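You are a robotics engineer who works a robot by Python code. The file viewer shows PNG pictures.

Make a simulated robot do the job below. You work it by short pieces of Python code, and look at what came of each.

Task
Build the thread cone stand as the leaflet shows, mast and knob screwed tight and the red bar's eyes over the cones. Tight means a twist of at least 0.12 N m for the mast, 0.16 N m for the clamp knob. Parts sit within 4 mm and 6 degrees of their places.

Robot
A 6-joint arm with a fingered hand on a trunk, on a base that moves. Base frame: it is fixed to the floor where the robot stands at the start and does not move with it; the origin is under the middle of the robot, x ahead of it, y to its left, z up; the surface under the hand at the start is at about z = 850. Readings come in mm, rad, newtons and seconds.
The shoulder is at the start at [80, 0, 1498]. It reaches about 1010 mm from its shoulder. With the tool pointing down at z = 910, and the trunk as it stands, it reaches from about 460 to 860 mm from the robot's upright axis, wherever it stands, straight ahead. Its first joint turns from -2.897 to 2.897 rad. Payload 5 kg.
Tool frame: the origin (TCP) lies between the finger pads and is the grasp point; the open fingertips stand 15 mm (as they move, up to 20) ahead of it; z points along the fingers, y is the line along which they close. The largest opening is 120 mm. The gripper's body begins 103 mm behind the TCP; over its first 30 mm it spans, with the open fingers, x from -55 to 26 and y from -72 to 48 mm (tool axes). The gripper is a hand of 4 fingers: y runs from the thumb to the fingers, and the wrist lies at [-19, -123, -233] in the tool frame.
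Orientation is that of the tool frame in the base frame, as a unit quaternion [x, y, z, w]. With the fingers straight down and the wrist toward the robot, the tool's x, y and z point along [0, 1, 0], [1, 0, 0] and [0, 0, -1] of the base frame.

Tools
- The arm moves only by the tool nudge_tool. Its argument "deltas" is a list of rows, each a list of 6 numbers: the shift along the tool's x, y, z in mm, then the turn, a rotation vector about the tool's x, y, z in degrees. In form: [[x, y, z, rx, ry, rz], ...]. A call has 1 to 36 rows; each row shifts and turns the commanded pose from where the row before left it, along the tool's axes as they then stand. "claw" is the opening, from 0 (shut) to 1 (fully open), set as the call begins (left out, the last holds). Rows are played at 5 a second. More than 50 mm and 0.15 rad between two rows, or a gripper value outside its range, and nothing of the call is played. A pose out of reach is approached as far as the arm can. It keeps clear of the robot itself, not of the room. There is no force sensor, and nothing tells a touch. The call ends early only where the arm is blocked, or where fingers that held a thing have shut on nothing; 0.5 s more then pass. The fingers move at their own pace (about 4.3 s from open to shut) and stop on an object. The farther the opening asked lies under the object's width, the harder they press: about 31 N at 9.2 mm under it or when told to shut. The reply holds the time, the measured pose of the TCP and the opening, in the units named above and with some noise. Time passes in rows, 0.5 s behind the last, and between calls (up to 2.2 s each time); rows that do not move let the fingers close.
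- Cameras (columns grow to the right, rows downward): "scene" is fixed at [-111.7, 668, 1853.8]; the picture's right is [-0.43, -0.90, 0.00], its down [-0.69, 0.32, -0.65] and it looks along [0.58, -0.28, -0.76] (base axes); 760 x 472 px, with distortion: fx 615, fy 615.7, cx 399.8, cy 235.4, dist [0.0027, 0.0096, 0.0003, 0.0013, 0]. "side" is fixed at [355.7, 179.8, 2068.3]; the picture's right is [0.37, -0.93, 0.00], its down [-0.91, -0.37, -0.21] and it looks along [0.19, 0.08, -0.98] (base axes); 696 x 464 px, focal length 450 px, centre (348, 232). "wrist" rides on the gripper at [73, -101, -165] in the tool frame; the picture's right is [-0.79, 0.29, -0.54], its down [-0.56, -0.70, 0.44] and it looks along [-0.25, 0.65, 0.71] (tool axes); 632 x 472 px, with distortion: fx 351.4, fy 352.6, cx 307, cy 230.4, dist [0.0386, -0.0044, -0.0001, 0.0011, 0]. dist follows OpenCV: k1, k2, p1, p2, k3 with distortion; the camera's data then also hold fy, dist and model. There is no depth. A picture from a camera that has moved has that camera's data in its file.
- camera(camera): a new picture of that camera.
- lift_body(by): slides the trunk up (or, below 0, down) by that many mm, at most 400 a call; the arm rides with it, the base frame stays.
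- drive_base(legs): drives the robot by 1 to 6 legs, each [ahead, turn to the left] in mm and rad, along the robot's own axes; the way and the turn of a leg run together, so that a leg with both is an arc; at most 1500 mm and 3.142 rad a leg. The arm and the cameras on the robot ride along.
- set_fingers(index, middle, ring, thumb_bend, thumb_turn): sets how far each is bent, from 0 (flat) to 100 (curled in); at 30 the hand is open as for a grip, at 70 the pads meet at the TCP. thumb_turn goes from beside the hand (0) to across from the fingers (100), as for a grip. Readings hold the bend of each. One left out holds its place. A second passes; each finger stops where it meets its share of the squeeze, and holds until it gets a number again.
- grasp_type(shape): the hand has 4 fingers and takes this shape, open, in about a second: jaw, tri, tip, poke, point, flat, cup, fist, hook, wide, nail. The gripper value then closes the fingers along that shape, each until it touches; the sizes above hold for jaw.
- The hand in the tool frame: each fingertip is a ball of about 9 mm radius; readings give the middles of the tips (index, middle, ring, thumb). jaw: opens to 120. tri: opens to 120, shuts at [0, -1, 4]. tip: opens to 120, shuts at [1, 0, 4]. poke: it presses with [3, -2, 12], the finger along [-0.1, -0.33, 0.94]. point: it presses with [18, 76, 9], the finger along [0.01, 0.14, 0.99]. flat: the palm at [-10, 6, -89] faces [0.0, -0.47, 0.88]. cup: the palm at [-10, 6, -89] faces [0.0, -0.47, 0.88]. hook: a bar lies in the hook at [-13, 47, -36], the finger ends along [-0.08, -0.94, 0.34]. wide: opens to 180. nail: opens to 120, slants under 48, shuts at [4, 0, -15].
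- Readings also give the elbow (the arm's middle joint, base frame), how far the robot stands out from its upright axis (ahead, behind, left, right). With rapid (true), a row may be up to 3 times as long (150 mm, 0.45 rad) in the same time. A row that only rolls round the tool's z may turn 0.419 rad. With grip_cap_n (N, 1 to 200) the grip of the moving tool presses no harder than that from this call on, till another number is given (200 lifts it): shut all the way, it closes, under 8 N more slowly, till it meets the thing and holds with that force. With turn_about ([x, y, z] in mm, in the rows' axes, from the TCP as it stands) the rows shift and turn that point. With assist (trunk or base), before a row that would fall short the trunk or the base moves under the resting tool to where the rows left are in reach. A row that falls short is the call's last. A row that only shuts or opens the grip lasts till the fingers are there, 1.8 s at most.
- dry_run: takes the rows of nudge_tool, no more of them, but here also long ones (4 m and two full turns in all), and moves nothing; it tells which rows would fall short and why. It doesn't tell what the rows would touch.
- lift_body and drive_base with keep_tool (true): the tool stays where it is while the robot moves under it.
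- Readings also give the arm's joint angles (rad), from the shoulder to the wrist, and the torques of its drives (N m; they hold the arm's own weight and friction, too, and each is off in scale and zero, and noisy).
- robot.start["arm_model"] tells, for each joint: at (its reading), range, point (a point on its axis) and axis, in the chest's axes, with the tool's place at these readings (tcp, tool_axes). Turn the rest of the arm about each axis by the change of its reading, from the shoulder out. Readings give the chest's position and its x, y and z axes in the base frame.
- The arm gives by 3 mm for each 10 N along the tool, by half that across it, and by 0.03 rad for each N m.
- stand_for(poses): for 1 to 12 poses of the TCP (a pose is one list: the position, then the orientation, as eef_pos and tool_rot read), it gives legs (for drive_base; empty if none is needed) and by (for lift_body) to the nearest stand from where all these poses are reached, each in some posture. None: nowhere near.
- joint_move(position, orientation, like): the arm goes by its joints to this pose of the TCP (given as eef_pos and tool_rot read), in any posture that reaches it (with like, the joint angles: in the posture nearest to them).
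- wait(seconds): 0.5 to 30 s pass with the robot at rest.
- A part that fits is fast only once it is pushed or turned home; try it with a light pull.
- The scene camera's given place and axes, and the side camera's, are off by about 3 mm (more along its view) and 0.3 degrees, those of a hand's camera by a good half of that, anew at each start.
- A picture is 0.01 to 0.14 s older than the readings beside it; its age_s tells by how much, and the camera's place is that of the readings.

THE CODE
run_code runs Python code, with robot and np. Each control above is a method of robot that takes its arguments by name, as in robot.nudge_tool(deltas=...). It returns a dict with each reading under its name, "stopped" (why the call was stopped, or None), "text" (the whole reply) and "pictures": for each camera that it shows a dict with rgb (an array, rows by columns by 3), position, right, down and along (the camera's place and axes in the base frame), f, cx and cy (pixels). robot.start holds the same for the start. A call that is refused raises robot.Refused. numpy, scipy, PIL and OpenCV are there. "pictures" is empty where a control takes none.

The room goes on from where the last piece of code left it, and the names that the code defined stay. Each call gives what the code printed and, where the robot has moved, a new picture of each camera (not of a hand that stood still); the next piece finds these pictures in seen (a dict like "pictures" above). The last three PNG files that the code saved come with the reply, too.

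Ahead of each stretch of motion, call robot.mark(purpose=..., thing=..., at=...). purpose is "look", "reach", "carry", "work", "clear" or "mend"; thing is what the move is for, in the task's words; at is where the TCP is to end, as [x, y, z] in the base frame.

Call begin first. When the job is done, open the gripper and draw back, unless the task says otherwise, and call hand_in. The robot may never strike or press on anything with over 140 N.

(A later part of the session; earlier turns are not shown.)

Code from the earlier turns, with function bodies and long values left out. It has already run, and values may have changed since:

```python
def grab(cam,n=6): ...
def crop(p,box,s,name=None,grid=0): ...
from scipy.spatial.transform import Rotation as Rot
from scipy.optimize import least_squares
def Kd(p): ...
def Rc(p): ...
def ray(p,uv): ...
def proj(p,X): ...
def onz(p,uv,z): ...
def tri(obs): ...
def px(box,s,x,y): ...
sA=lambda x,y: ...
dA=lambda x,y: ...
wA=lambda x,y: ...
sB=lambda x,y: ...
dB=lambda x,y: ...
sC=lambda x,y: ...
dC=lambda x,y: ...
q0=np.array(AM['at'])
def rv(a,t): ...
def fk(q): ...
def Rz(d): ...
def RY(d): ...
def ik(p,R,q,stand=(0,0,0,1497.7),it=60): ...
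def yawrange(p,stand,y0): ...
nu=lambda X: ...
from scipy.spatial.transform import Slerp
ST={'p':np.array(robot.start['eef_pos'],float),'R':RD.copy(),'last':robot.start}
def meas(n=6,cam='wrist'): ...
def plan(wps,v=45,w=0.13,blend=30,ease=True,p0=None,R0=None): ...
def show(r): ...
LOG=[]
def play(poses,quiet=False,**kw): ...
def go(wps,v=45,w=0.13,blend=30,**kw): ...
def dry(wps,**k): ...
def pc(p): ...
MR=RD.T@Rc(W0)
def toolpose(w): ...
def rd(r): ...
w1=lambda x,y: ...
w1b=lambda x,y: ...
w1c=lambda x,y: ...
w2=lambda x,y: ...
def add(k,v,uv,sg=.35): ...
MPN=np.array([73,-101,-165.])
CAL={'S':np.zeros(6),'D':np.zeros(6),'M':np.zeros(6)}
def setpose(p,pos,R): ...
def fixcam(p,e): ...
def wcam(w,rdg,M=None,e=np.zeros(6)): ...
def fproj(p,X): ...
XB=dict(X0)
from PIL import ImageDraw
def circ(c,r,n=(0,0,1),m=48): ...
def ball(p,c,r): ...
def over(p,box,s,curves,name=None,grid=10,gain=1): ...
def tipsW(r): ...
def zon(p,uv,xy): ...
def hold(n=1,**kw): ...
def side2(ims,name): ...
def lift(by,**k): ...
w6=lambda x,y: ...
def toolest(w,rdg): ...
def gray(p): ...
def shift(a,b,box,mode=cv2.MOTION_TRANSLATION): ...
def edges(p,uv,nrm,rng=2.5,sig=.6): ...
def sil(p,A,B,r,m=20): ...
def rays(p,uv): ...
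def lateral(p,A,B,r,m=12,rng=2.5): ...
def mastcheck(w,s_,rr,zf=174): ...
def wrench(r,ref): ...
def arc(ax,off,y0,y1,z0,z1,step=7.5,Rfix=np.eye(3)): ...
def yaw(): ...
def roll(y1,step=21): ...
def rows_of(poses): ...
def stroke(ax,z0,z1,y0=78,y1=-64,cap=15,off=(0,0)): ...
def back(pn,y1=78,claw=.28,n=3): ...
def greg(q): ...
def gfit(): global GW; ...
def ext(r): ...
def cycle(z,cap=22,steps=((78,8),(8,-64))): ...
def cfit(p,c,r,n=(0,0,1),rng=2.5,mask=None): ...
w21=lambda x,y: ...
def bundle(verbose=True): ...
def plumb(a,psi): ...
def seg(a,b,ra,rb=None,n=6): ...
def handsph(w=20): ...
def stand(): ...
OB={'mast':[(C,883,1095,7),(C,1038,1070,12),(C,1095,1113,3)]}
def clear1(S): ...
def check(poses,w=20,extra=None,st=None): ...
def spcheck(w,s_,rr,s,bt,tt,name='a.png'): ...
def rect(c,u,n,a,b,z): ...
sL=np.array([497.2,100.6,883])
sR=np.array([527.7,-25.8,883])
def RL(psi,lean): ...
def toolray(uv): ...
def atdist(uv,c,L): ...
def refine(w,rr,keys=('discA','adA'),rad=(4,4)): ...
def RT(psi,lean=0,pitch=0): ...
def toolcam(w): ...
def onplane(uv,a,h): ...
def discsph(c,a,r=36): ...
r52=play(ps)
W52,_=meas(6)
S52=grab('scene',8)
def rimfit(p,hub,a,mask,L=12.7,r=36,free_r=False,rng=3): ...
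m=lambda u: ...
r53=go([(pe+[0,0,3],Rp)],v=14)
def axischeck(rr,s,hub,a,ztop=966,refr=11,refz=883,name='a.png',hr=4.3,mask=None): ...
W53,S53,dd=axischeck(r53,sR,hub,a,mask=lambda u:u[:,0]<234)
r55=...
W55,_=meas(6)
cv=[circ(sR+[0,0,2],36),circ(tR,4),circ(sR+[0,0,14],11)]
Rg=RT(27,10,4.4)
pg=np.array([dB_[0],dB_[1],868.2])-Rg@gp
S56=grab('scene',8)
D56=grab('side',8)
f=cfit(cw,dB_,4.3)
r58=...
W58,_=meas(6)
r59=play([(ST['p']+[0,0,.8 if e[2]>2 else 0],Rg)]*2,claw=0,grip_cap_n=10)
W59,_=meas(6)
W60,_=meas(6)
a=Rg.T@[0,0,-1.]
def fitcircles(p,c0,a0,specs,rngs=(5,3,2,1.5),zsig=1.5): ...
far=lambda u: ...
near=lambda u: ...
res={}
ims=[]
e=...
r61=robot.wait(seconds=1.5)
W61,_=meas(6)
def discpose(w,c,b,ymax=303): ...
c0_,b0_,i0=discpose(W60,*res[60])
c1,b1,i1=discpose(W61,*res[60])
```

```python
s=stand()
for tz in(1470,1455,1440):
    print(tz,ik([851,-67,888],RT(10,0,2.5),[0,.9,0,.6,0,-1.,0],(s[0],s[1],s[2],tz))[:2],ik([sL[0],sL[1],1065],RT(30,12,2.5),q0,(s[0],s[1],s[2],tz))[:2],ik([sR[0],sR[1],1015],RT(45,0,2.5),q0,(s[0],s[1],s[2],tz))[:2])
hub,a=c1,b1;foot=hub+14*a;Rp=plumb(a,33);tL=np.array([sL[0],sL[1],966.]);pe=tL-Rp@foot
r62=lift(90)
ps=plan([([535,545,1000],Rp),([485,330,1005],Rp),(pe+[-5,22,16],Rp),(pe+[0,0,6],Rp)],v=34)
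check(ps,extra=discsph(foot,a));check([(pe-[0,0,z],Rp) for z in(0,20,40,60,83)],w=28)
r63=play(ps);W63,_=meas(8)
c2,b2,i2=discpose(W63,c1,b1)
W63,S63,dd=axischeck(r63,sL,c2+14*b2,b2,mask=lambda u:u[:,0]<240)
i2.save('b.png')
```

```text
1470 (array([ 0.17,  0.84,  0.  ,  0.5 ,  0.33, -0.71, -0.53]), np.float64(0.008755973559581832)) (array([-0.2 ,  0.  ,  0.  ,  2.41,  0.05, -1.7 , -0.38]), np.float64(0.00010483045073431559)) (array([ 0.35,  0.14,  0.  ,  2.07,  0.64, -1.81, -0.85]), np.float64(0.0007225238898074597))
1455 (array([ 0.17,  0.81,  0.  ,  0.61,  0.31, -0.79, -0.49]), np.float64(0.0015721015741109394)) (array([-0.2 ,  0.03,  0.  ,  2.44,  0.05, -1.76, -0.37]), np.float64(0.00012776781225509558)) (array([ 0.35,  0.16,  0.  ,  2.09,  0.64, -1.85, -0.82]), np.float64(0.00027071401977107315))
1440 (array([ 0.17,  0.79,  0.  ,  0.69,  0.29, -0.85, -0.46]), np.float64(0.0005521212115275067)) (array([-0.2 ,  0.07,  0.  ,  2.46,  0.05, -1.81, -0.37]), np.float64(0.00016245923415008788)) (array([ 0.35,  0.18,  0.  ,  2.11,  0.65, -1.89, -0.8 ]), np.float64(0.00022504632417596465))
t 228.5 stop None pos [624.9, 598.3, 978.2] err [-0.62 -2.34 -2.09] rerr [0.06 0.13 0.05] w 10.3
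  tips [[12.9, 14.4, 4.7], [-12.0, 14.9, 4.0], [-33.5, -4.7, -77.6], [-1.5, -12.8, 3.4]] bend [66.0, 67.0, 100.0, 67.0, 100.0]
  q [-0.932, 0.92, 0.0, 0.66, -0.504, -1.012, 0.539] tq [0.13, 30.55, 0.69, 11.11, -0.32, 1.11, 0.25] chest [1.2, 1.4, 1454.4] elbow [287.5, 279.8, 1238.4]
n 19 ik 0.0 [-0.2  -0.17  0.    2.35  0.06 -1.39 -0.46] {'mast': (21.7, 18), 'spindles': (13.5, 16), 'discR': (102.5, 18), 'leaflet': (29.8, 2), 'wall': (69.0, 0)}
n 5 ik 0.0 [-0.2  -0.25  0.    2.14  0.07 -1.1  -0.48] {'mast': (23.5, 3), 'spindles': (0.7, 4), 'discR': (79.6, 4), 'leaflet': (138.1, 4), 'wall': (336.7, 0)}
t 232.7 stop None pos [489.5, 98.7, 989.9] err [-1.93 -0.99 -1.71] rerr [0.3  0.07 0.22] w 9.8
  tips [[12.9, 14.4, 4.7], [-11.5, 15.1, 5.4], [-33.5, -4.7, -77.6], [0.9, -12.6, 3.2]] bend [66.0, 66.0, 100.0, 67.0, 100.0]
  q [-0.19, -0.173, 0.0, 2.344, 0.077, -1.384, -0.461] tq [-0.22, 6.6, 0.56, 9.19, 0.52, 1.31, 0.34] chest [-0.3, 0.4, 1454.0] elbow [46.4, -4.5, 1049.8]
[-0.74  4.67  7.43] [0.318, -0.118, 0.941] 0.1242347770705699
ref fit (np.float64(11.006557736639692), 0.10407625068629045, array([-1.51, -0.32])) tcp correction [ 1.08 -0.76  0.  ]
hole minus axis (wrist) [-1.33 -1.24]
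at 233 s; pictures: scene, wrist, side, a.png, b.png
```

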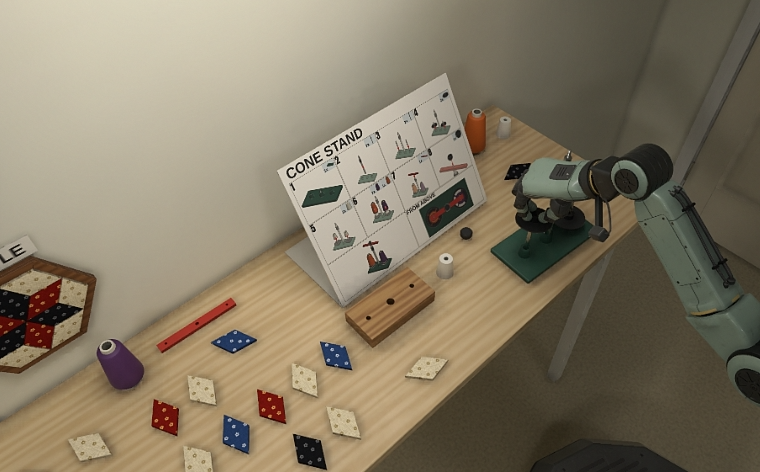

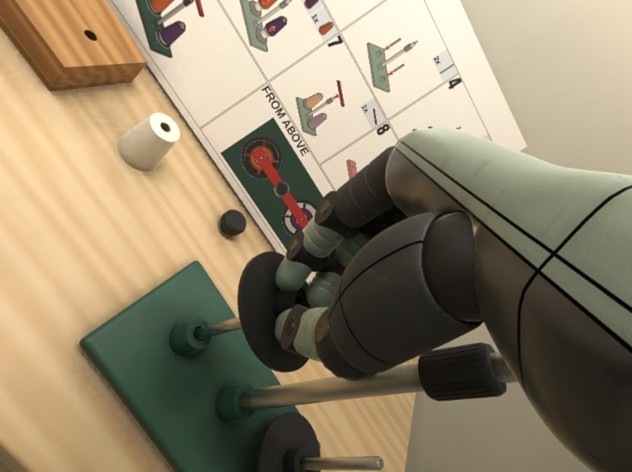

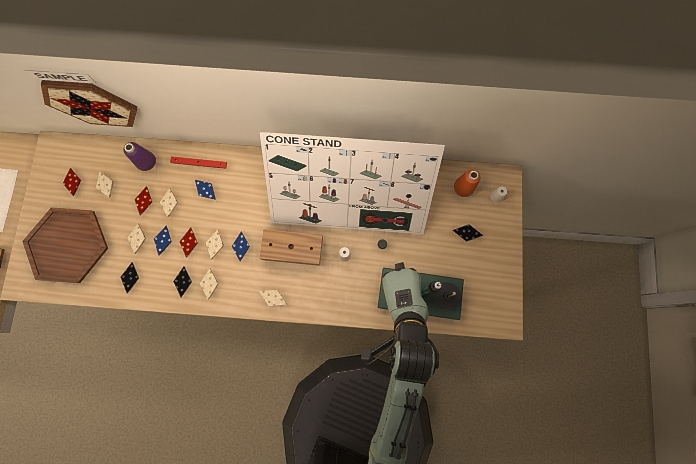

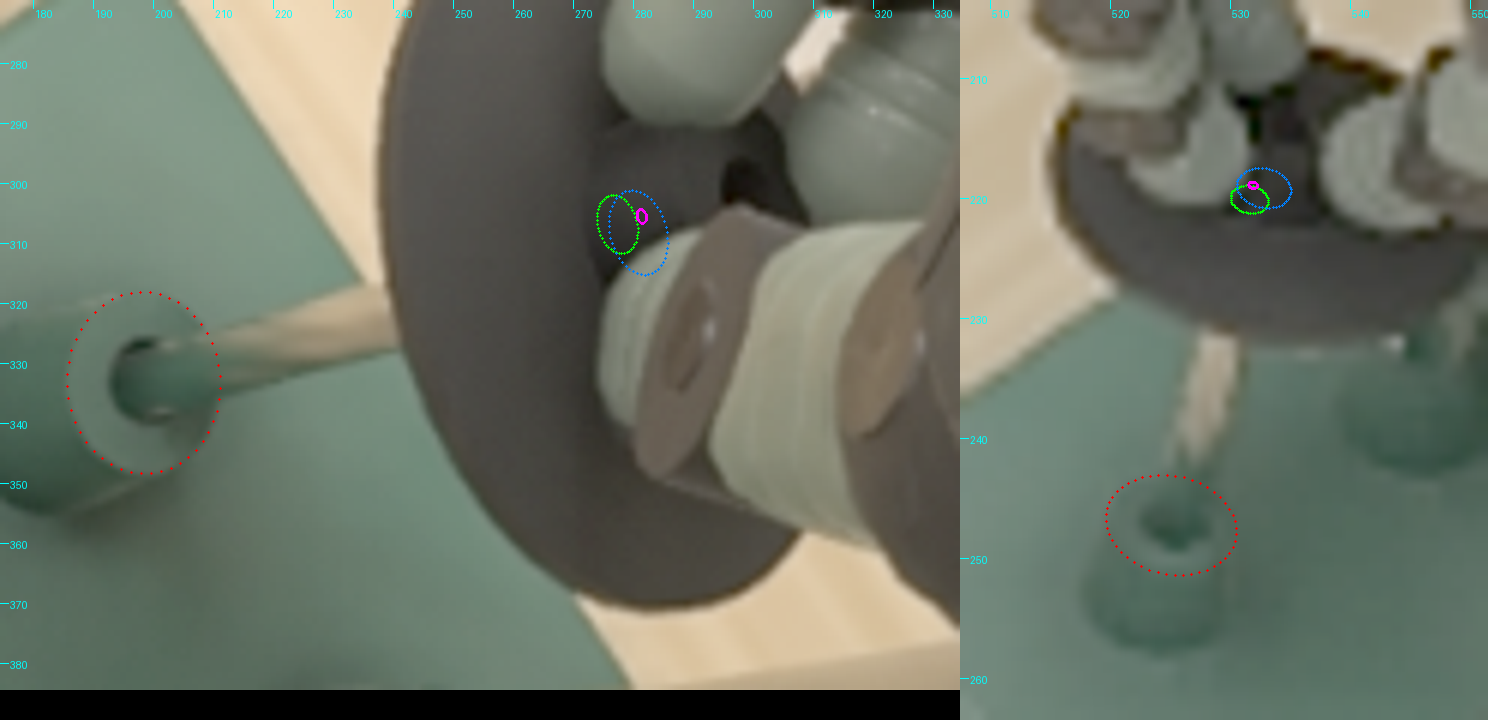

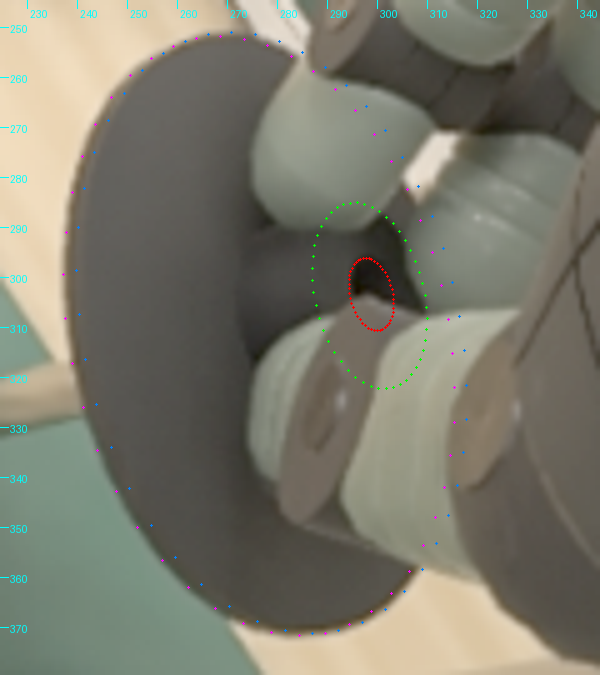

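```python
def locked(w,rr,s,mask=None,refr=11):
    cw=wcam(w,rd(rr));f=cfit(cw,s,refr,mask=mask);cw['position']=cw['position']+s-onz(cw,f[0],s[2]);return cw
for nm,c,zt in[('W63',locked(W63,r63,sL,lambda u:u[:,0]<240),925),('S63',fixcam(S63,CAL['S']),925),('S56',fixcam(S56,CAL['S']),962),('S52',fixcam(S52,CAL['S']),962),('W52',locked(W52,r52,sL),962),('W53',locked(W53,r53,sL),962),('W55',locked(W55,r55,sL),962)]:
    sd,a_,b_=lateral(c,[sL[0],sL[1],895],[sL[0],sL[1],zt],4,m=7);print(nm,sd,(a_+b_)/2,a_-b_)
ims=[]
for c in(locked(W52,r52,sL),locked(W53,r53,sL),fixcam(S52,CAL['S']),fixcam(D56,CAL['D'])):
    u=fproj(c,tL)[0].astype(int);ims.append(over(c,(u[0]-12,u[1]-10,u[0]+10,u[1]+18),16,[circ(tL,3),circ(tL-[0,0,1],4)],gain=1.2))
side2(ims,'a.png')
```

```text
W63 [ 0.16  0.99 -0.  ] [  nan -1.13 -1.33 -1.08 -1.41 -0.68 -0.94] [ nan 7.84 7.42 7.77 7.77 6.77 6.91]
S63 [ 0.68  0.73 -0.  ] [  nan -0.2    nan -0.59 -0.88 -0.49 -1.07] [ nan 4.04  nan 7.21 6.23 6.63 6.24]
S56 [ 0.68  0.73 -0.  ] [-0.99   nan  0.68  0.19  0.96  0.86 -0.47] [ 8.     nan  5.46  7.22  5.69  5.51 14.66]
S52 [ 0.68  0.73 -0.  ] [-1.09   nan  0.49  0.1   0.87  0.77   nan] [7.8   nan 5.06 7.03 5.49 5.7   nan]
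W52 [-0.84  0.54  0.  ] [0.17 0.01 0.48 0.74 0.09 0.49 0.22] [7.33 7.02 7.51 7.44 5.58 6.44 7.13]
W53 [-0.84  0.54  0.  ] [0.33 0.25 0.18  nan 0.07 0.16 0.16] [7.77 7.49 6.13  nan 7.34 7.55 7.56]
W55 [-0.84  0.55  0.  ] [0.38 1.03 0.54 0.31 0.38 0.41 0.27] [7.7  7.47 7.44 7.57 7.54 7.55 8.08]
at 233 s; pictures: a.png
```

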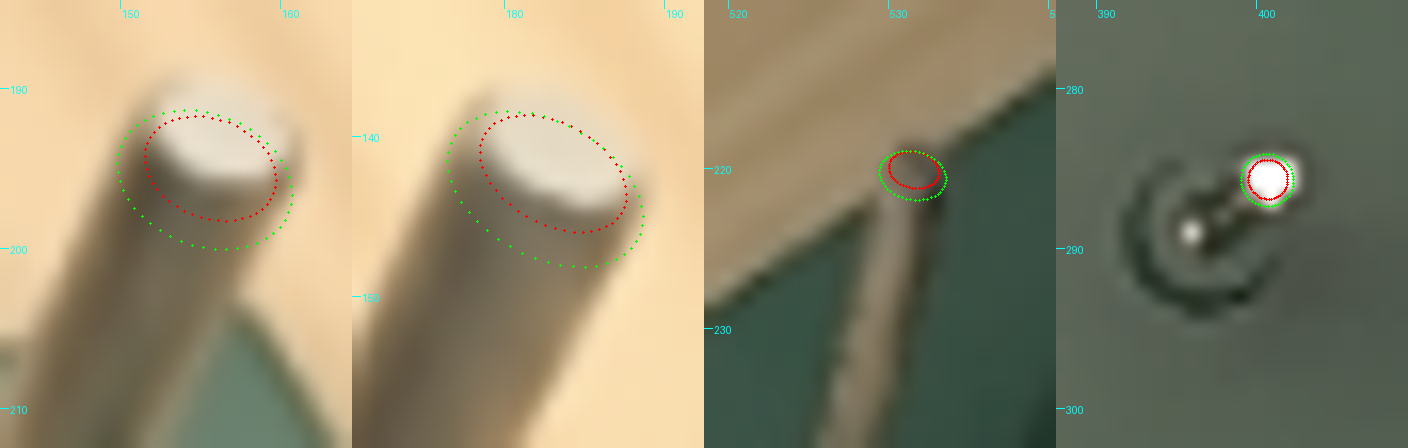

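```python
import inspect
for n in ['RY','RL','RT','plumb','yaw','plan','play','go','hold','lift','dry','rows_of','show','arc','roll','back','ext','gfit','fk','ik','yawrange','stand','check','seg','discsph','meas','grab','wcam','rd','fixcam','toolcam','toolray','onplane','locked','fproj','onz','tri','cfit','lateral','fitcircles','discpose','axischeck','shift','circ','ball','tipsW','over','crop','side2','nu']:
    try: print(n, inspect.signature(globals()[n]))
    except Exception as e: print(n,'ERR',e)
print(ST['p'],ST['R'])
print({k:v for k,v in ST['last'].items() if k not in ('pictures','text')})
print(list(OB.keys()))
print(XB)
from PIL import Image
for c in ['scene','side','wrist']:
    p=robot.camera(camera=c)['pictures'][c]
    Image.fromarray(p['rgb']).save(f'{c}.png')
```

```text
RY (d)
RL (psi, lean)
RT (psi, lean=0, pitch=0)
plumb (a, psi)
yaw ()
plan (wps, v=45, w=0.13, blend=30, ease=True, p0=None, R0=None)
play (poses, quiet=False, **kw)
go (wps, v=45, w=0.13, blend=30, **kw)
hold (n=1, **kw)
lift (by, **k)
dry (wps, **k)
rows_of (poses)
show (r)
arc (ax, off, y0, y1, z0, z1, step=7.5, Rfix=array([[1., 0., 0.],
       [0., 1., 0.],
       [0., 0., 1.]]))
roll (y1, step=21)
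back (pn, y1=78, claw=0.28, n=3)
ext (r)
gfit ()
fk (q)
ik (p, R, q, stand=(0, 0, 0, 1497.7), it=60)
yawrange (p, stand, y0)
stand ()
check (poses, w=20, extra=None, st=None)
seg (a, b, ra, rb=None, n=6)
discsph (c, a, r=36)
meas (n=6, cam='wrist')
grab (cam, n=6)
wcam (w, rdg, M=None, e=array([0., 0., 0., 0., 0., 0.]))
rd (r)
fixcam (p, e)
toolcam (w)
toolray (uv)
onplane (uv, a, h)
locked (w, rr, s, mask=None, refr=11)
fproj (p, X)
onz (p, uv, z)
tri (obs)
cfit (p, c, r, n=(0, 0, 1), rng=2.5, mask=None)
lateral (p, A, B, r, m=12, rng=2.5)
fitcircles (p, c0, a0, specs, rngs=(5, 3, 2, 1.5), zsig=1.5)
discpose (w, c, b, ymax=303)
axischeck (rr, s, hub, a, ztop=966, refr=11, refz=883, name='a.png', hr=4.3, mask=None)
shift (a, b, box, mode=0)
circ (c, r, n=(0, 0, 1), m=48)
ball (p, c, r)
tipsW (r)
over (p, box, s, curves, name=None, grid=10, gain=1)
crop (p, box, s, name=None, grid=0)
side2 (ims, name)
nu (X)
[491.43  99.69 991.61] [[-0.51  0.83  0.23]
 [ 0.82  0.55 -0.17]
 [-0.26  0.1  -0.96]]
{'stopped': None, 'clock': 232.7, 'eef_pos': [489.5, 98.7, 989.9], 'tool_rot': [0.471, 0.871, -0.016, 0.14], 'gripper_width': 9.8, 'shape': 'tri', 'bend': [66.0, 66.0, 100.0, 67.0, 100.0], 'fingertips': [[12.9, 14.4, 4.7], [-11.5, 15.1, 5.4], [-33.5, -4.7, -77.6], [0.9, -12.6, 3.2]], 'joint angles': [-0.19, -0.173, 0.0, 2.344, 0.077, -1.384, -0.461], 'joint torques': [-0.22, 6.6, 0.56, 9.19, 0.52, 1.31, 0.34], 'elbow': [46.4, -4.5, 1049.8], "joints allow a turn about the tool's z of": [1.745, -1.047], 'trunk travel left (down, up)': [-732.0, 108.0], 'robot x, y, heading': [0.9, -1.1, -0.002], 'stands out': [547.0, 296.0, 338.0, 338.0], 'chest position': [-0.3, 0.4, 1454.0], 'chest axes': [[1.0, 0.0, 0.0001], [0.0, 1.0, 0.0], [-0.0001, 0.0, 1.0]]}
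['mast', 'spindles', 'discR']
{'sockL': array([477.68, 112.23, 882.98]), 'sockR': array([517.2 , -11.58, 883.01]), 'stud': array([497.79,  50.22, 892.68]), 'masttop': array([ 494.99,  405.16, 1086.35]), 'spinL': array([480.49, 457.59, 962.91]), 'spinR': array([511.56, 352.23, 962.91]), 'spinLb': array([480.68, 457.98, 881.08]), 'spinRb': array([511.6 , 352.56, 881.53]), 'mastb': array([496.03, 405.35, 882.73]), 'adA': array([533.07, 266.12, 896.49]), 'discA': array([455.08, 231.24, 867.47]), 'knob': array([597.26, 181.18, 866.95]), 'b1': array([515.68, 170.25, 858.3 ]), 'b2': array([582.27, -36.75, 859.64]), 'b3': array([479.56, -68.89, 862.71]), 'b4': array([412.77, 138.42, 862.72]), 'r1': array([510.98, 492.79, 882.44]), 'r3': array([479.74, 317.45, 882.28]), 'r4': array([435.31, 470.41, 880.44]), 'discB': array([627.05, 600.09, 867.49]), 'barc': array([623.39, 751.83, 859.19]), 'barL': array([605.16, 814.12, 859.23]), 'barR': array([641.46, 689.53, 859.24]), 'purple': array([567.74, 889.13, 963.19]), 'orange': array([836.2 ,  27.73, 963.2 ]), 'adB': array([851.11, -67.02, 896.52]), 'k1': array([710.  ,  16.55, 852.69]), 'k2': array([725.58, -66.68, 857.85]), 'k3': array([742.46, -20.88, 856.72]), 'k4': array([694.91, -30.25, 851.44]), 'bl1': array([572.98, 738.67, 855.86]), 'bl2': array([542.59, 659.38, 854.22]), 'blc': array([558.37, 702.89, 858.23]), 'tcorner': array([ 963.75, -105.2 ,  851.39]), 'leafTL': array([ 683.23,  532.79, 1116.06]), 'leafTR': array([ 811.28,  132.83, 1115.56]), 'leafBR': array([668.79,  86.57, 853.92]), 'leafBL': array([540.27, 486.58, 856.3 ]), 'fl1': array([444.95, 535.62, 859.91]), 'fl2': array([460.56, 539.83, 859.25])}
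at 233 s; pictures: scene.png, side.png, wrist.png
```

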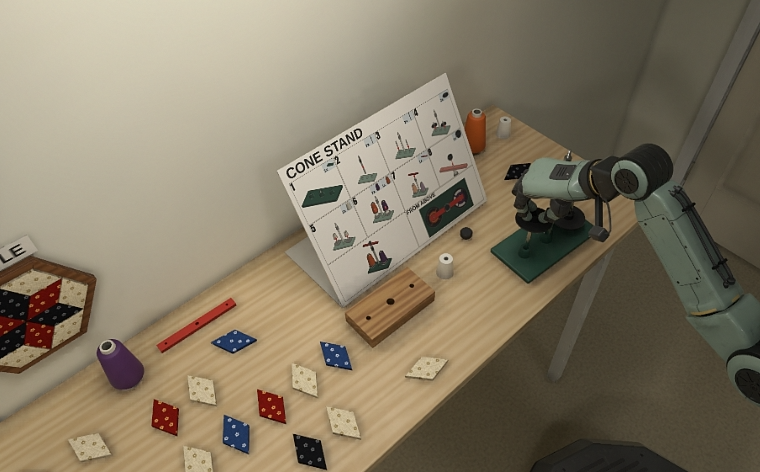

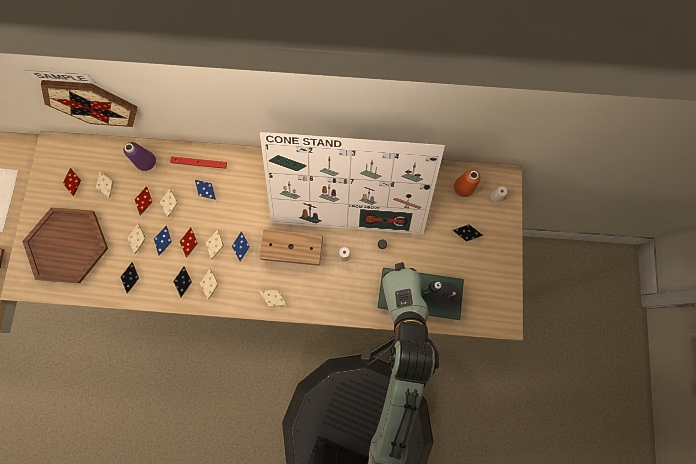

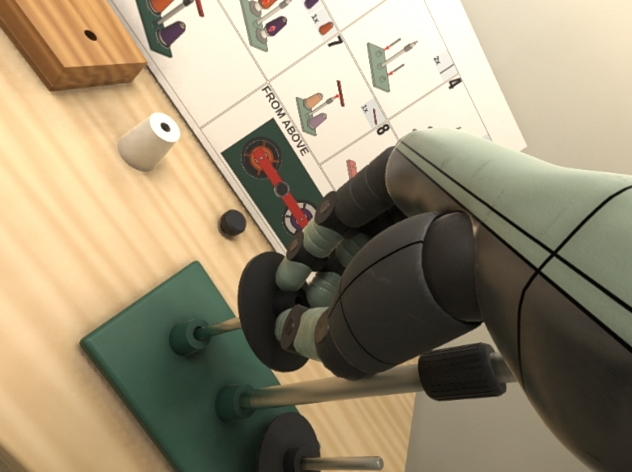

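```python
print(c2,b2,sL,tL,Rp)
print(plumb(b2,33))
print(ext(ST['last']))
```

```text
[-0.74  4.67  7.43] [ 0.32 -0.12  0.94] [497.2 100.6 883. ] [497.2 100.6 966. ] [[-0.51  0.83  0.23]
 [ 0.82  0.55 -0.17]
 [-0.26  0.1  -0.96]]
[[-0.5   0.82  0.27]
 [ 0.81  0.56 -0.2 ]
 [-0.32  0.12 -0.94]]
[ 0.15 -0.31  2.55  0.05  0.12  0.11]
at 233 s; pictures: none, as the robot has not moved
```

```python
for i,(p,R,r) in enumerate(LOG[-22:]): print(len(LOG)-22+i,r['clock'],p.round(1),r['eef_pos'],r['gripper_width'],r['chest position'][2],ext(r).round(2))
```

```text
88 185.7 [481.8  91.6 986.2] [480.3, 91.4, 985.6] 16.8 1557.4 [-0.42 -0.43  1.07  0.08  0.15  0.14]
89 187.1 [482.1  91.6 975.2] [483.1, 92.4, 980.4] 16.3 1558.5 [ 1.    1.16  9.08 -0.02 -0.17 -0.1 ]
90 188.0 [482.1  91.6 971.2] [484.0, 92.7, 979.8] 16.5 1557.9 [ 2.58  1.58 14.88 -0.03 -0.04 -0.12]
91 188.6 [482.1  91.6 967.2] [485.2, 92.9, 978.9] 18.1 1559.2 [ 2.67  2.15 21.82 -0.01 -0.26 -0.16]
92 189.4 [482.1  91.6 963.2] [485.6, 93.9, 979.8] 17.1 1556.7 [ 4.28  2.17 26.48  0.05 -0.18 -0.1 ]
93 189.9 [482.1  91.6 959.2] [486.1, 95.3, 978.6] 17.8 1558.2 [ 4.36  2.75 33.09  0.02 -0.3  -0.17]
94 192.2 [ 462.  215. 1025.] [462.5, 215.3, 1023.4] 16.3 1557.2 [-0.58  0.12  0.15 -0.07 -0.02 -0.09]
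95 196.5 [455.2 231.3 870.5] [454.3, 232.1, 871.2] 27.5 1558.2 [-0.98 -0.93  3.68  0.11 -0.    0.07]
96 198.2 [455.2 231.3 871.4] [454.4, 232.2, 871.0] 10.1 1557.8 [-0.14  0.04 -0.39  0.03  0.02  0.01]
97 199.5 [455.2 231.3 901.4] [455.5, 230.6, 900.6] 10.1 1557.8 [-0.08  0.39 -0.71  0.07 -0.05  0.07]
98 203.1 [ 526.1  -28.  1049.8] [526.7, -28.5, 1048.7] 10.2 1557.8 [ 0.35  0.1   0.26 -0.02  0.19  0.06]
99 204.9 [525.5 -27.6 986.8] [524.5, -28.6, 986.5] 9.6 1557.8 [-0.47  0.41 -0.29  0.   -0.02 -0.04]
100 206.5 [526.2 -26.9 977.8] [525.7, -27.4, 976.8] 9.6 1557.8 [-0.09 -0.11  0.24  0.    0.12  0.04]
101 208.1 [525.7 -27.2 935. ] [524.6, -28.9, 934.2] 9.6 1557.8 [ 0.55 -0.02 -0.76  0.11  0.12  0.08]
102 209.8 [525.7 -27.2 901. ] [525.0, -28.7, 901.8] 9.6 1557.9 [0.88 0.47 2.75 0.04 0.09 0.03]
103 212.1 [525.7 -27.2 904. ] [524.1, -26.1, 904.3] 29.2 1557.8 [-0.05  0.12 -0.32 -0.02  0.01 -0.04]
104 217.2 [ 626.   600.3 1087.1] [624.3, 600.8, 1084.6] 30.0 1557.8 [-0.17  0.28  0.12 -0.09 -0.08 -0.13]
105 221.5 [625.5 600.6 872.5] [624.5, 600.0, 872.5] 29.8 1362.9 [ 0.6   0.75  1.09 -0.06 -0.04 -0.08]
106 222.2 [625.5 600.6 871.5] [624.3, 600.5, 872.6] 28.3 1362.9 [ 0.5   0.79  2.88  0.   -0.02 -0.03]
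107 223.9 [625.5 600.6 872.3] [623.7, 599.4, 871.8] 9.9 1362.9 [ 1.08  0.82  1.79 -0.02  0.03  0.05]
108 225.4 [625.5 600.6 890.3] [623.0, 600.4, 888.5] 9.9 1362.9 [ 0.97  0.84 -0.65 -0.04 -0.01 -0.06]
109 232.7 [491.4  99.7 991.6] [489.5, 98.7, 989.9] 9.8 1454.0 [ 0.15 -0.31  2.55  0.05  0.12  0.11]
at 233 s; pictures: none, as the robot has not moved
```

```python
W,r_=meas(8)
c3,b3,im=discpose(W,c2,b2);im.save('b.png')
print({k:v for k,v in r_.items() if k not in('pictures','text')})
```

```text
[-0.81  4.79  7.65] [0.317, -0.117, 0.941] 0.16683823782689639
{'stopped': None, 'taken': ''}
at 233 s; pictures: b.png
```

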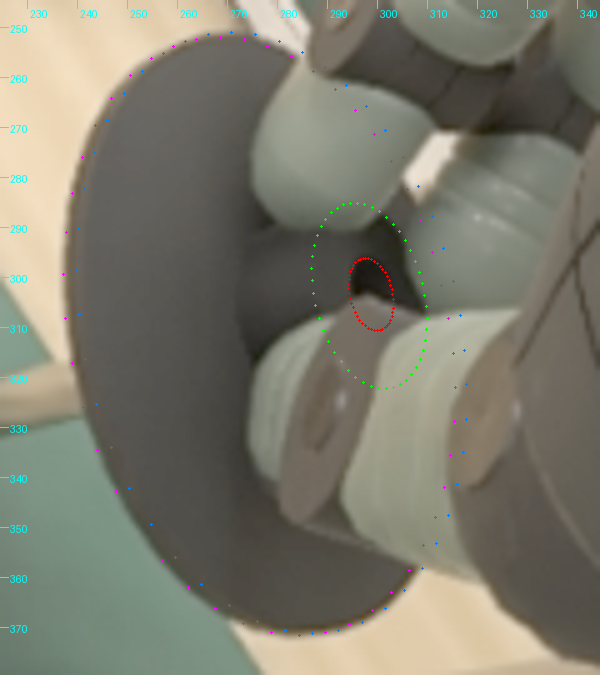

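```python
robot.mark(purpose='carry',thing='second disc',at=[492,100,915])
foot=c2+14*b2
F=ST['p']+ST['R']@foot+[0.6,0.4,0]
R2=plumb(b2,33);p2=F-R2@foot
sl=Slerp([0,1],Rot.from_matrix([ST['R'],R2]))
Rh=sl(.5).as_matrix()
poses=[(F-Rh@foot,Rh),(p2,R2)]+[(p2-[0,0,1.5*i],R2) for i in range(1,8)]
check(poses,w=10)
r=play(poses);print(ext(r))
W64,_=meas(6);S64=grab('scene',8)
c3,b3,im=discpose(W64,c2,b2)
side2([im,crop(W64,(150,240,350,400),4),crop(S64,(490,170,590,280),6)],'a.png')
```

```text
n 9 ik 0.0 [-0.25 -0.21  0.    2.33 -0.   -1.3  -0.45] {'mast': (26.0, 0), 'spindles': (5.8, 8), 'discR': (118.5, 8), 'leaflet': (181.9, 8), 'wall': (342.2, 0)}
t 234.6 stop None pos [490.9, 100.5, 987.5] err [-0.21 -0.38  6.62] rerr [ 0.25 -1.    0.36] w 11.1
  tips [[12.9, 14.4, 4.7], [-11.1, 15.3, 4.1], [-33.5, -4.7, -77.6], [-0.3, -13.8, 2.4]] bend [66.0, 67.0, 100.0, 67.0, 100.0]
  q [-0.237, -0.209, 0.0, 2.34, 0.003, -1.295, -0.454] tq [0.08, 0.43, 0.69, 3.27, 0.37, -1.33, 0.36] chest [-2.5, 0.4, 1452.2] elbow [33.5, -10.3, 1046.7]
[ 2.2   0.62 14.69  0.06 -0.07  0.1 ]
[-0.64  4.47  6.59] [0.243, -0.085, 0.966] 0.20302746833008553
at 235 s; pictures: scene, wrist, side, a.png
```

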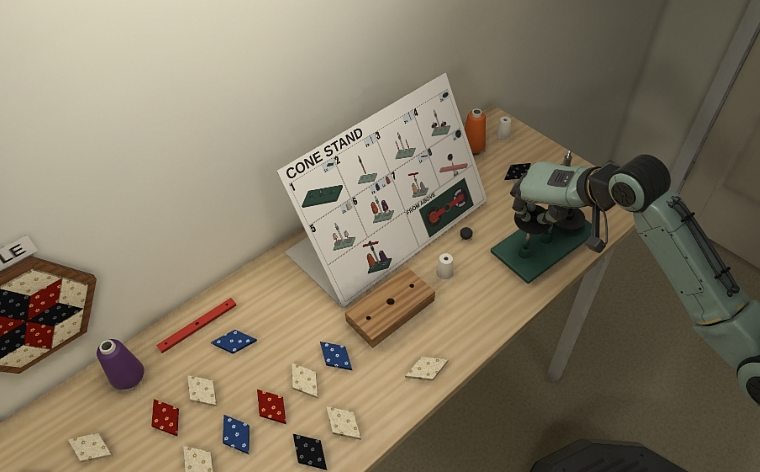

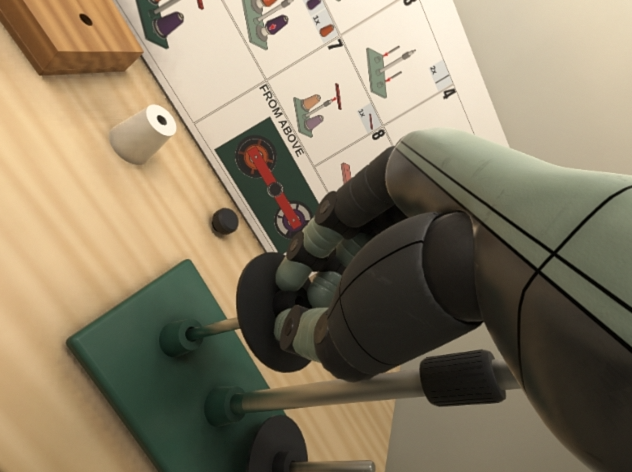

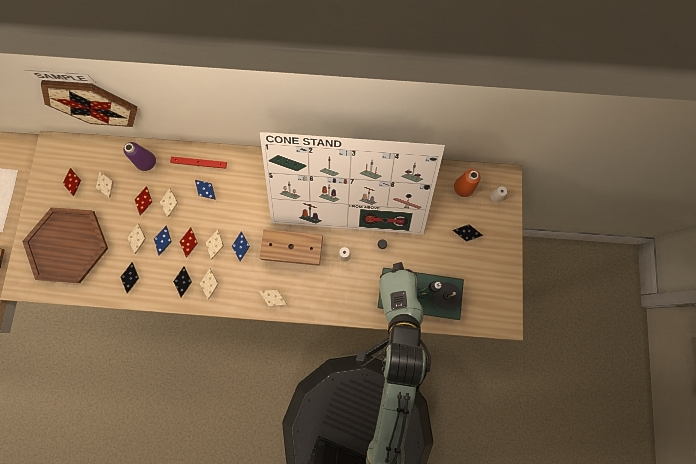

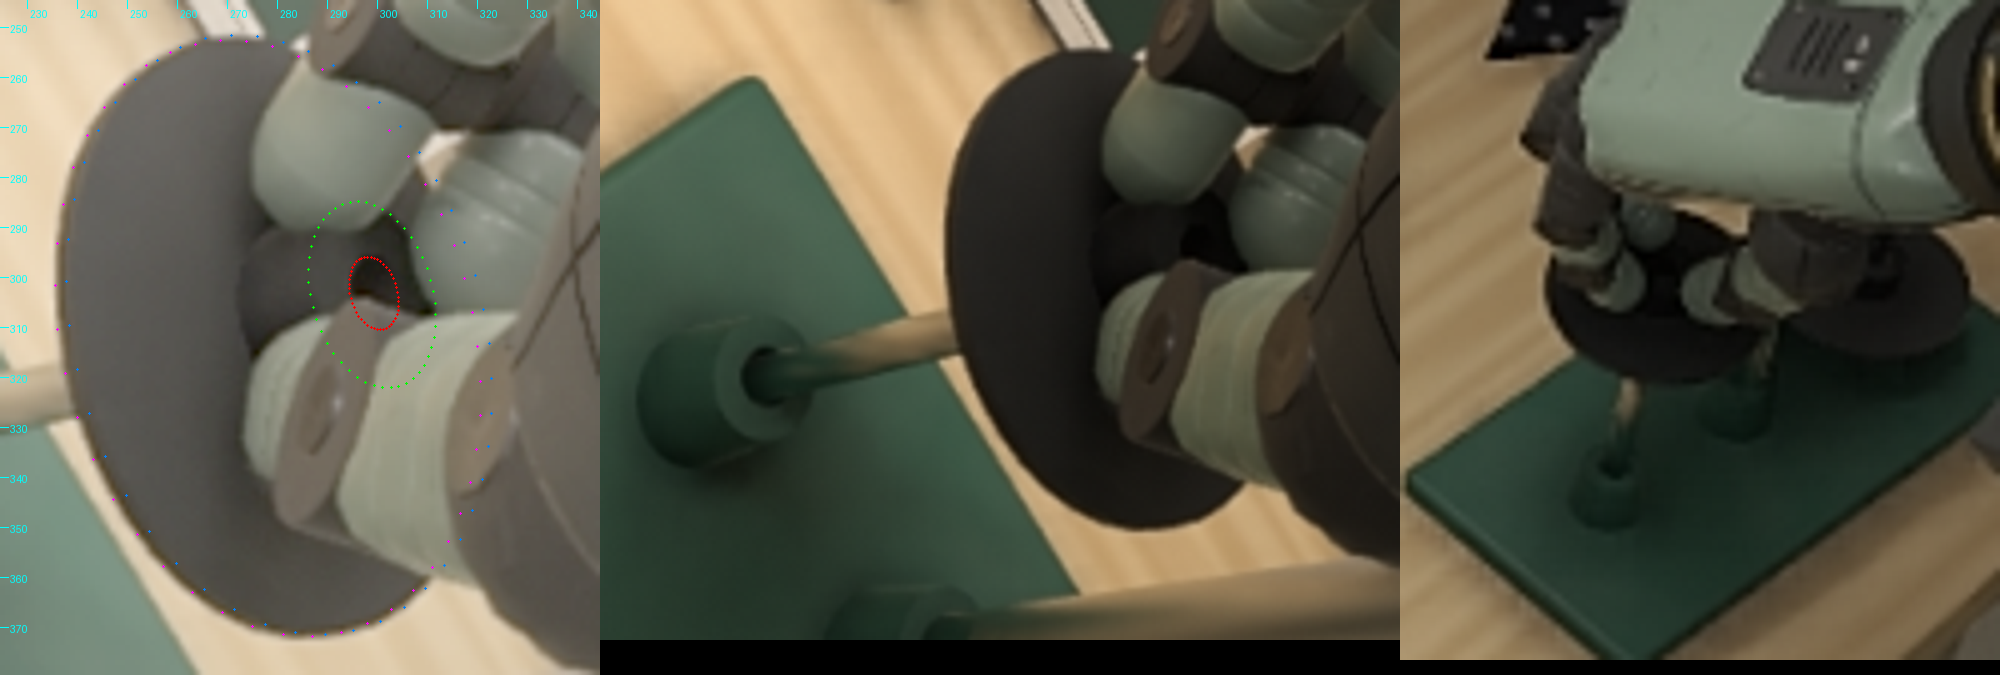

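```python
r64=ST['last']
cw=locked(W64,r64,sL);cs=fixcam(S64,CAL['S'])
cw0=wcam(W64,rd(r64));dd=cw['position']-cw0['position'];print('dd',dd)
# tool pose implied by the camera
Rm=Rot.from_rotvec(np.radians(CAL['M'][3:])).as_matrix()@MR
def toolof(cw):
    R=Rc(cw)@Rm.T;return cw['position']-R@(MPN+CAL['M'][:3]),R
p,R=toolof(cw);print(p,toolof(cw0)[0],r64['eef_pos'])
ft=p+R@(c3+14*b3);ax=R@b3;print('foot',ft,'axis',ax)
for nm,c in(('w',cw),('s',cs)):
    s,a,b=lateral(c,sL+[0,0,8],sL+[0,0,45],4,m=10)
    print(nm,s,'\n',a,'\n',b,'\n',(a+b)/2)
f=cfit(cs,sL,11);print('scene socket',f,onz(cs,f[0],883))
f=cfit(cs,ft-ax*1,36,ax,mask=lambda u:(u[:,1]>222)&(u[:,0]<548));print('scene disc',f,onz(cs,f[0],ft[2]+1))
cv=[circ(sL,11),circ(ft,36,ax,90),circ(ft,4.3,ax),circ([sL[0],sL[1],967],3),np.vstack([circ(sL+[0,0,h],4) for h in (0,20,40)])]
side2([over(cw,(150,240,330,380),6,cv,gain=1.8),over(cs,(505,195,570,265),13,cv,gain=2.2)],'a.png')
```

```text
dd [ 0.85 -0.89  0.  ]
[491.75  99.61 987.5 ] [490.9 100.5 987.5] [490.9, 100.5, 987.5]
foot [498.86  99.68 968.2 ] axis [ 0.09 -0.04 -1.  ]
w [ 0.19  0.98 -0.  ] 
 [2.73  nan  nan 2.69 2.63 3.05 2.99 3.   2.74 2.43] 
 [  nan -4.41 -4.41 -4.81 -5.01 -5.07 -5.12 -3.8  -5.36 -5.03] 
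 [  nan   nan   nan -1.06 -1.19 -1.01 -1.07 -0.4  -1.31 -1.3 ]
s [ 0.68  0.73 -0.  ] 
 [ 4.4   1.02  1.62   nan   nan   nan  4.    3.02   nan -0.28] 
 [-5.79   nan   nan -1.44 -1.44 -2.23 -2.04 -1.85 -0.88 -0.31] 
 [-0.69   nan   nan   nan   nan   nan  0.98  0.58   nan -0.29]
Traceback (most recent call last):
  File "code87", line 13, in <module>
    f=cfit(cs,sL,11);print('scene socket',f,onz(cs,f[0],883))
                                                   ~^^^
TypeError: 'NoneType' object is not subscriptable
at 235 s; pictures: none, as the robot has not moved
```

```python
cv=[circ(sL,11),circ(ft,36,ax,90),circ(ft,4.3,ax),circ([sL[0],sL[1],967],3),np.vstack([circ(sL+[0,0,h],4) for h in (0,20,40)])]
W64,_=meas(12);S64=grab('scene',20);cw=locked(W64,r64,sL);cs=fixcam(S64,CAL['S'])
over(cw,(150,240,330,380),9,cv,gain=1.8,name='a.png');over(cs,(500,195,575,265),16,cv,gain=2.2,name='b.png')
```

```text
at 235 s; pictures: a.png, b.png
```

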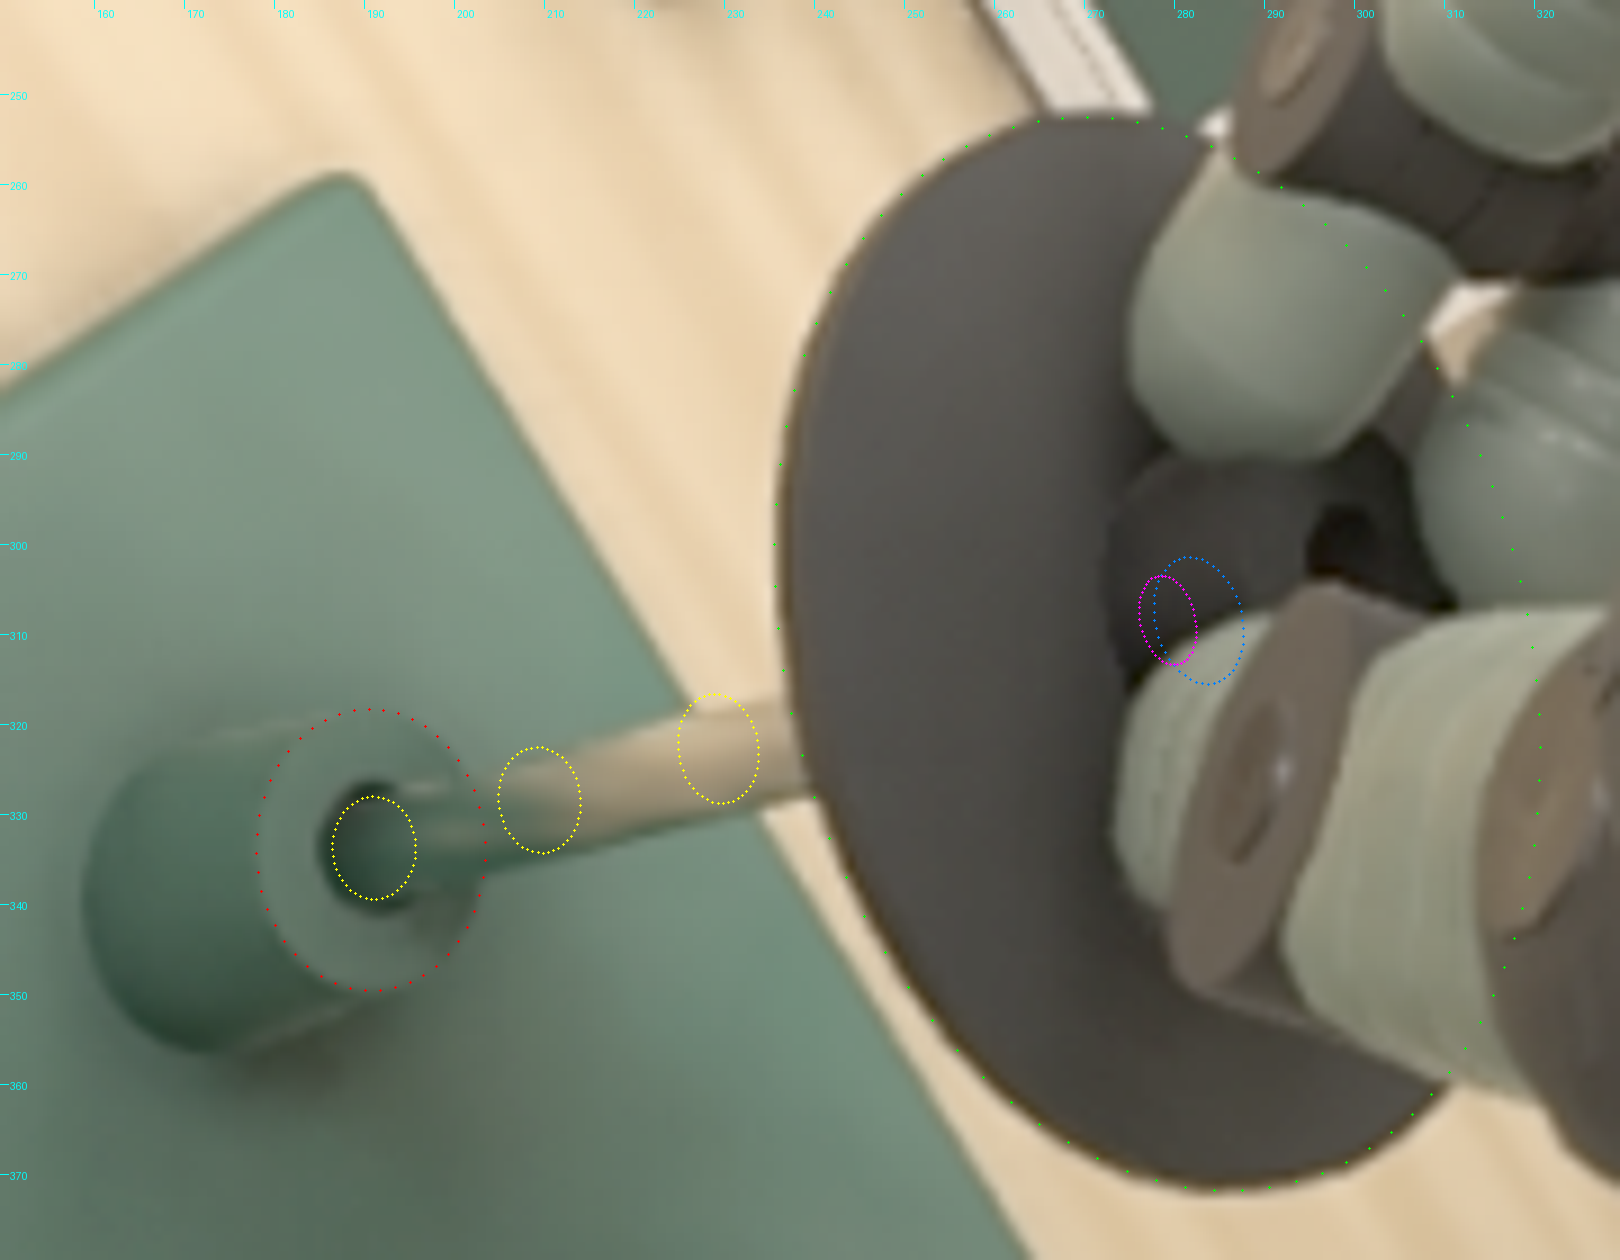

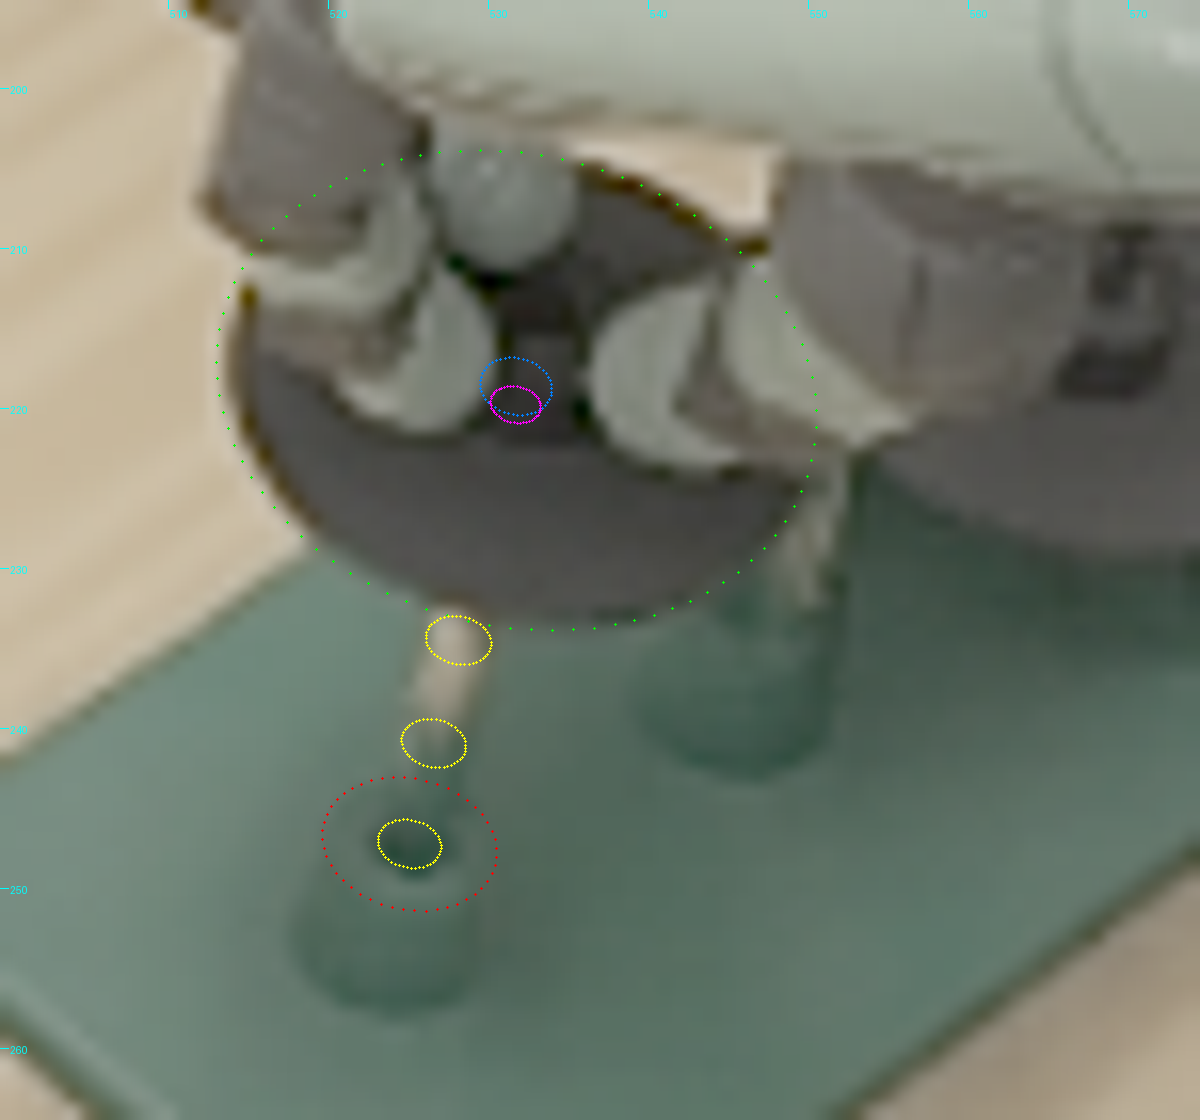

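```python
from scipy.ndimage import map_coordinates
def rect(p,s0,h0,h1,w=14,res=.1):
    sv=np.cross([0,0,1.],s0-p['position']);sv/=np.linalg.norm(sv)
    hs=np.arange(h1,h0,-res);ds=np.arange(w,-w-1e-6,-res)
    X=s0+hs[:,None,None]*np.array([0,0,1.])+ds[None,:,None]*sv
    u=fproj(p,X.reshape(-1,3))
    im=np.stack([map_coordinates(p['rgb'][...,k].astype(float),[u[:,1],u[:,0]],order=3) for k in range(3)],-1).reshape(len(hs),len(ds),3)
    return im,hs,ds,sv
def rectim(p,s0,h0,h1,w=14,res=.1,gain=2,lines=(-11,-4,0,4,11)):
    im,hs,ds,sv=rect(p,s0,h0,h1,w,res)
    I=Image.fromarray((255*np.clip(im/255,0,1)**(1/gain)).astype(np.uint8));d=ImageDraw.Draw(I)
    for l in lines:
        x=(w-l)/res
        for y in range(0,I.height,12): d.line([(x,y),(x,y+2)],fill=(255,0,0))
    for h in range(int(np.ceil(h0/10))*10,int(h1),10): d.text((0,(h1-h)/res-5),str(h),fill=(0,255,255))
    print('left of the strip is +',sv);return I
side2([rectim(cw,sL,-35,60,16),rectim(cs,sL,-35,60,16),rectim(locked(W63,LOG[109][2],sL),sL,-35,60,16),rectim(fixcam(S63,CAL['S']),sL,-35,60,16)],'a.png')
```

```text
left of the strip is + [ 0.19  0.98 -0.  ]
left of the strip is + [ 0.68  0.73 -0.  ]
left of the strip is + [ 0.16  0.99 -0.  ]
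left of the strip is + [ 0.68  0.73 -0.  ]
at 235 s; pictures: a.png
```

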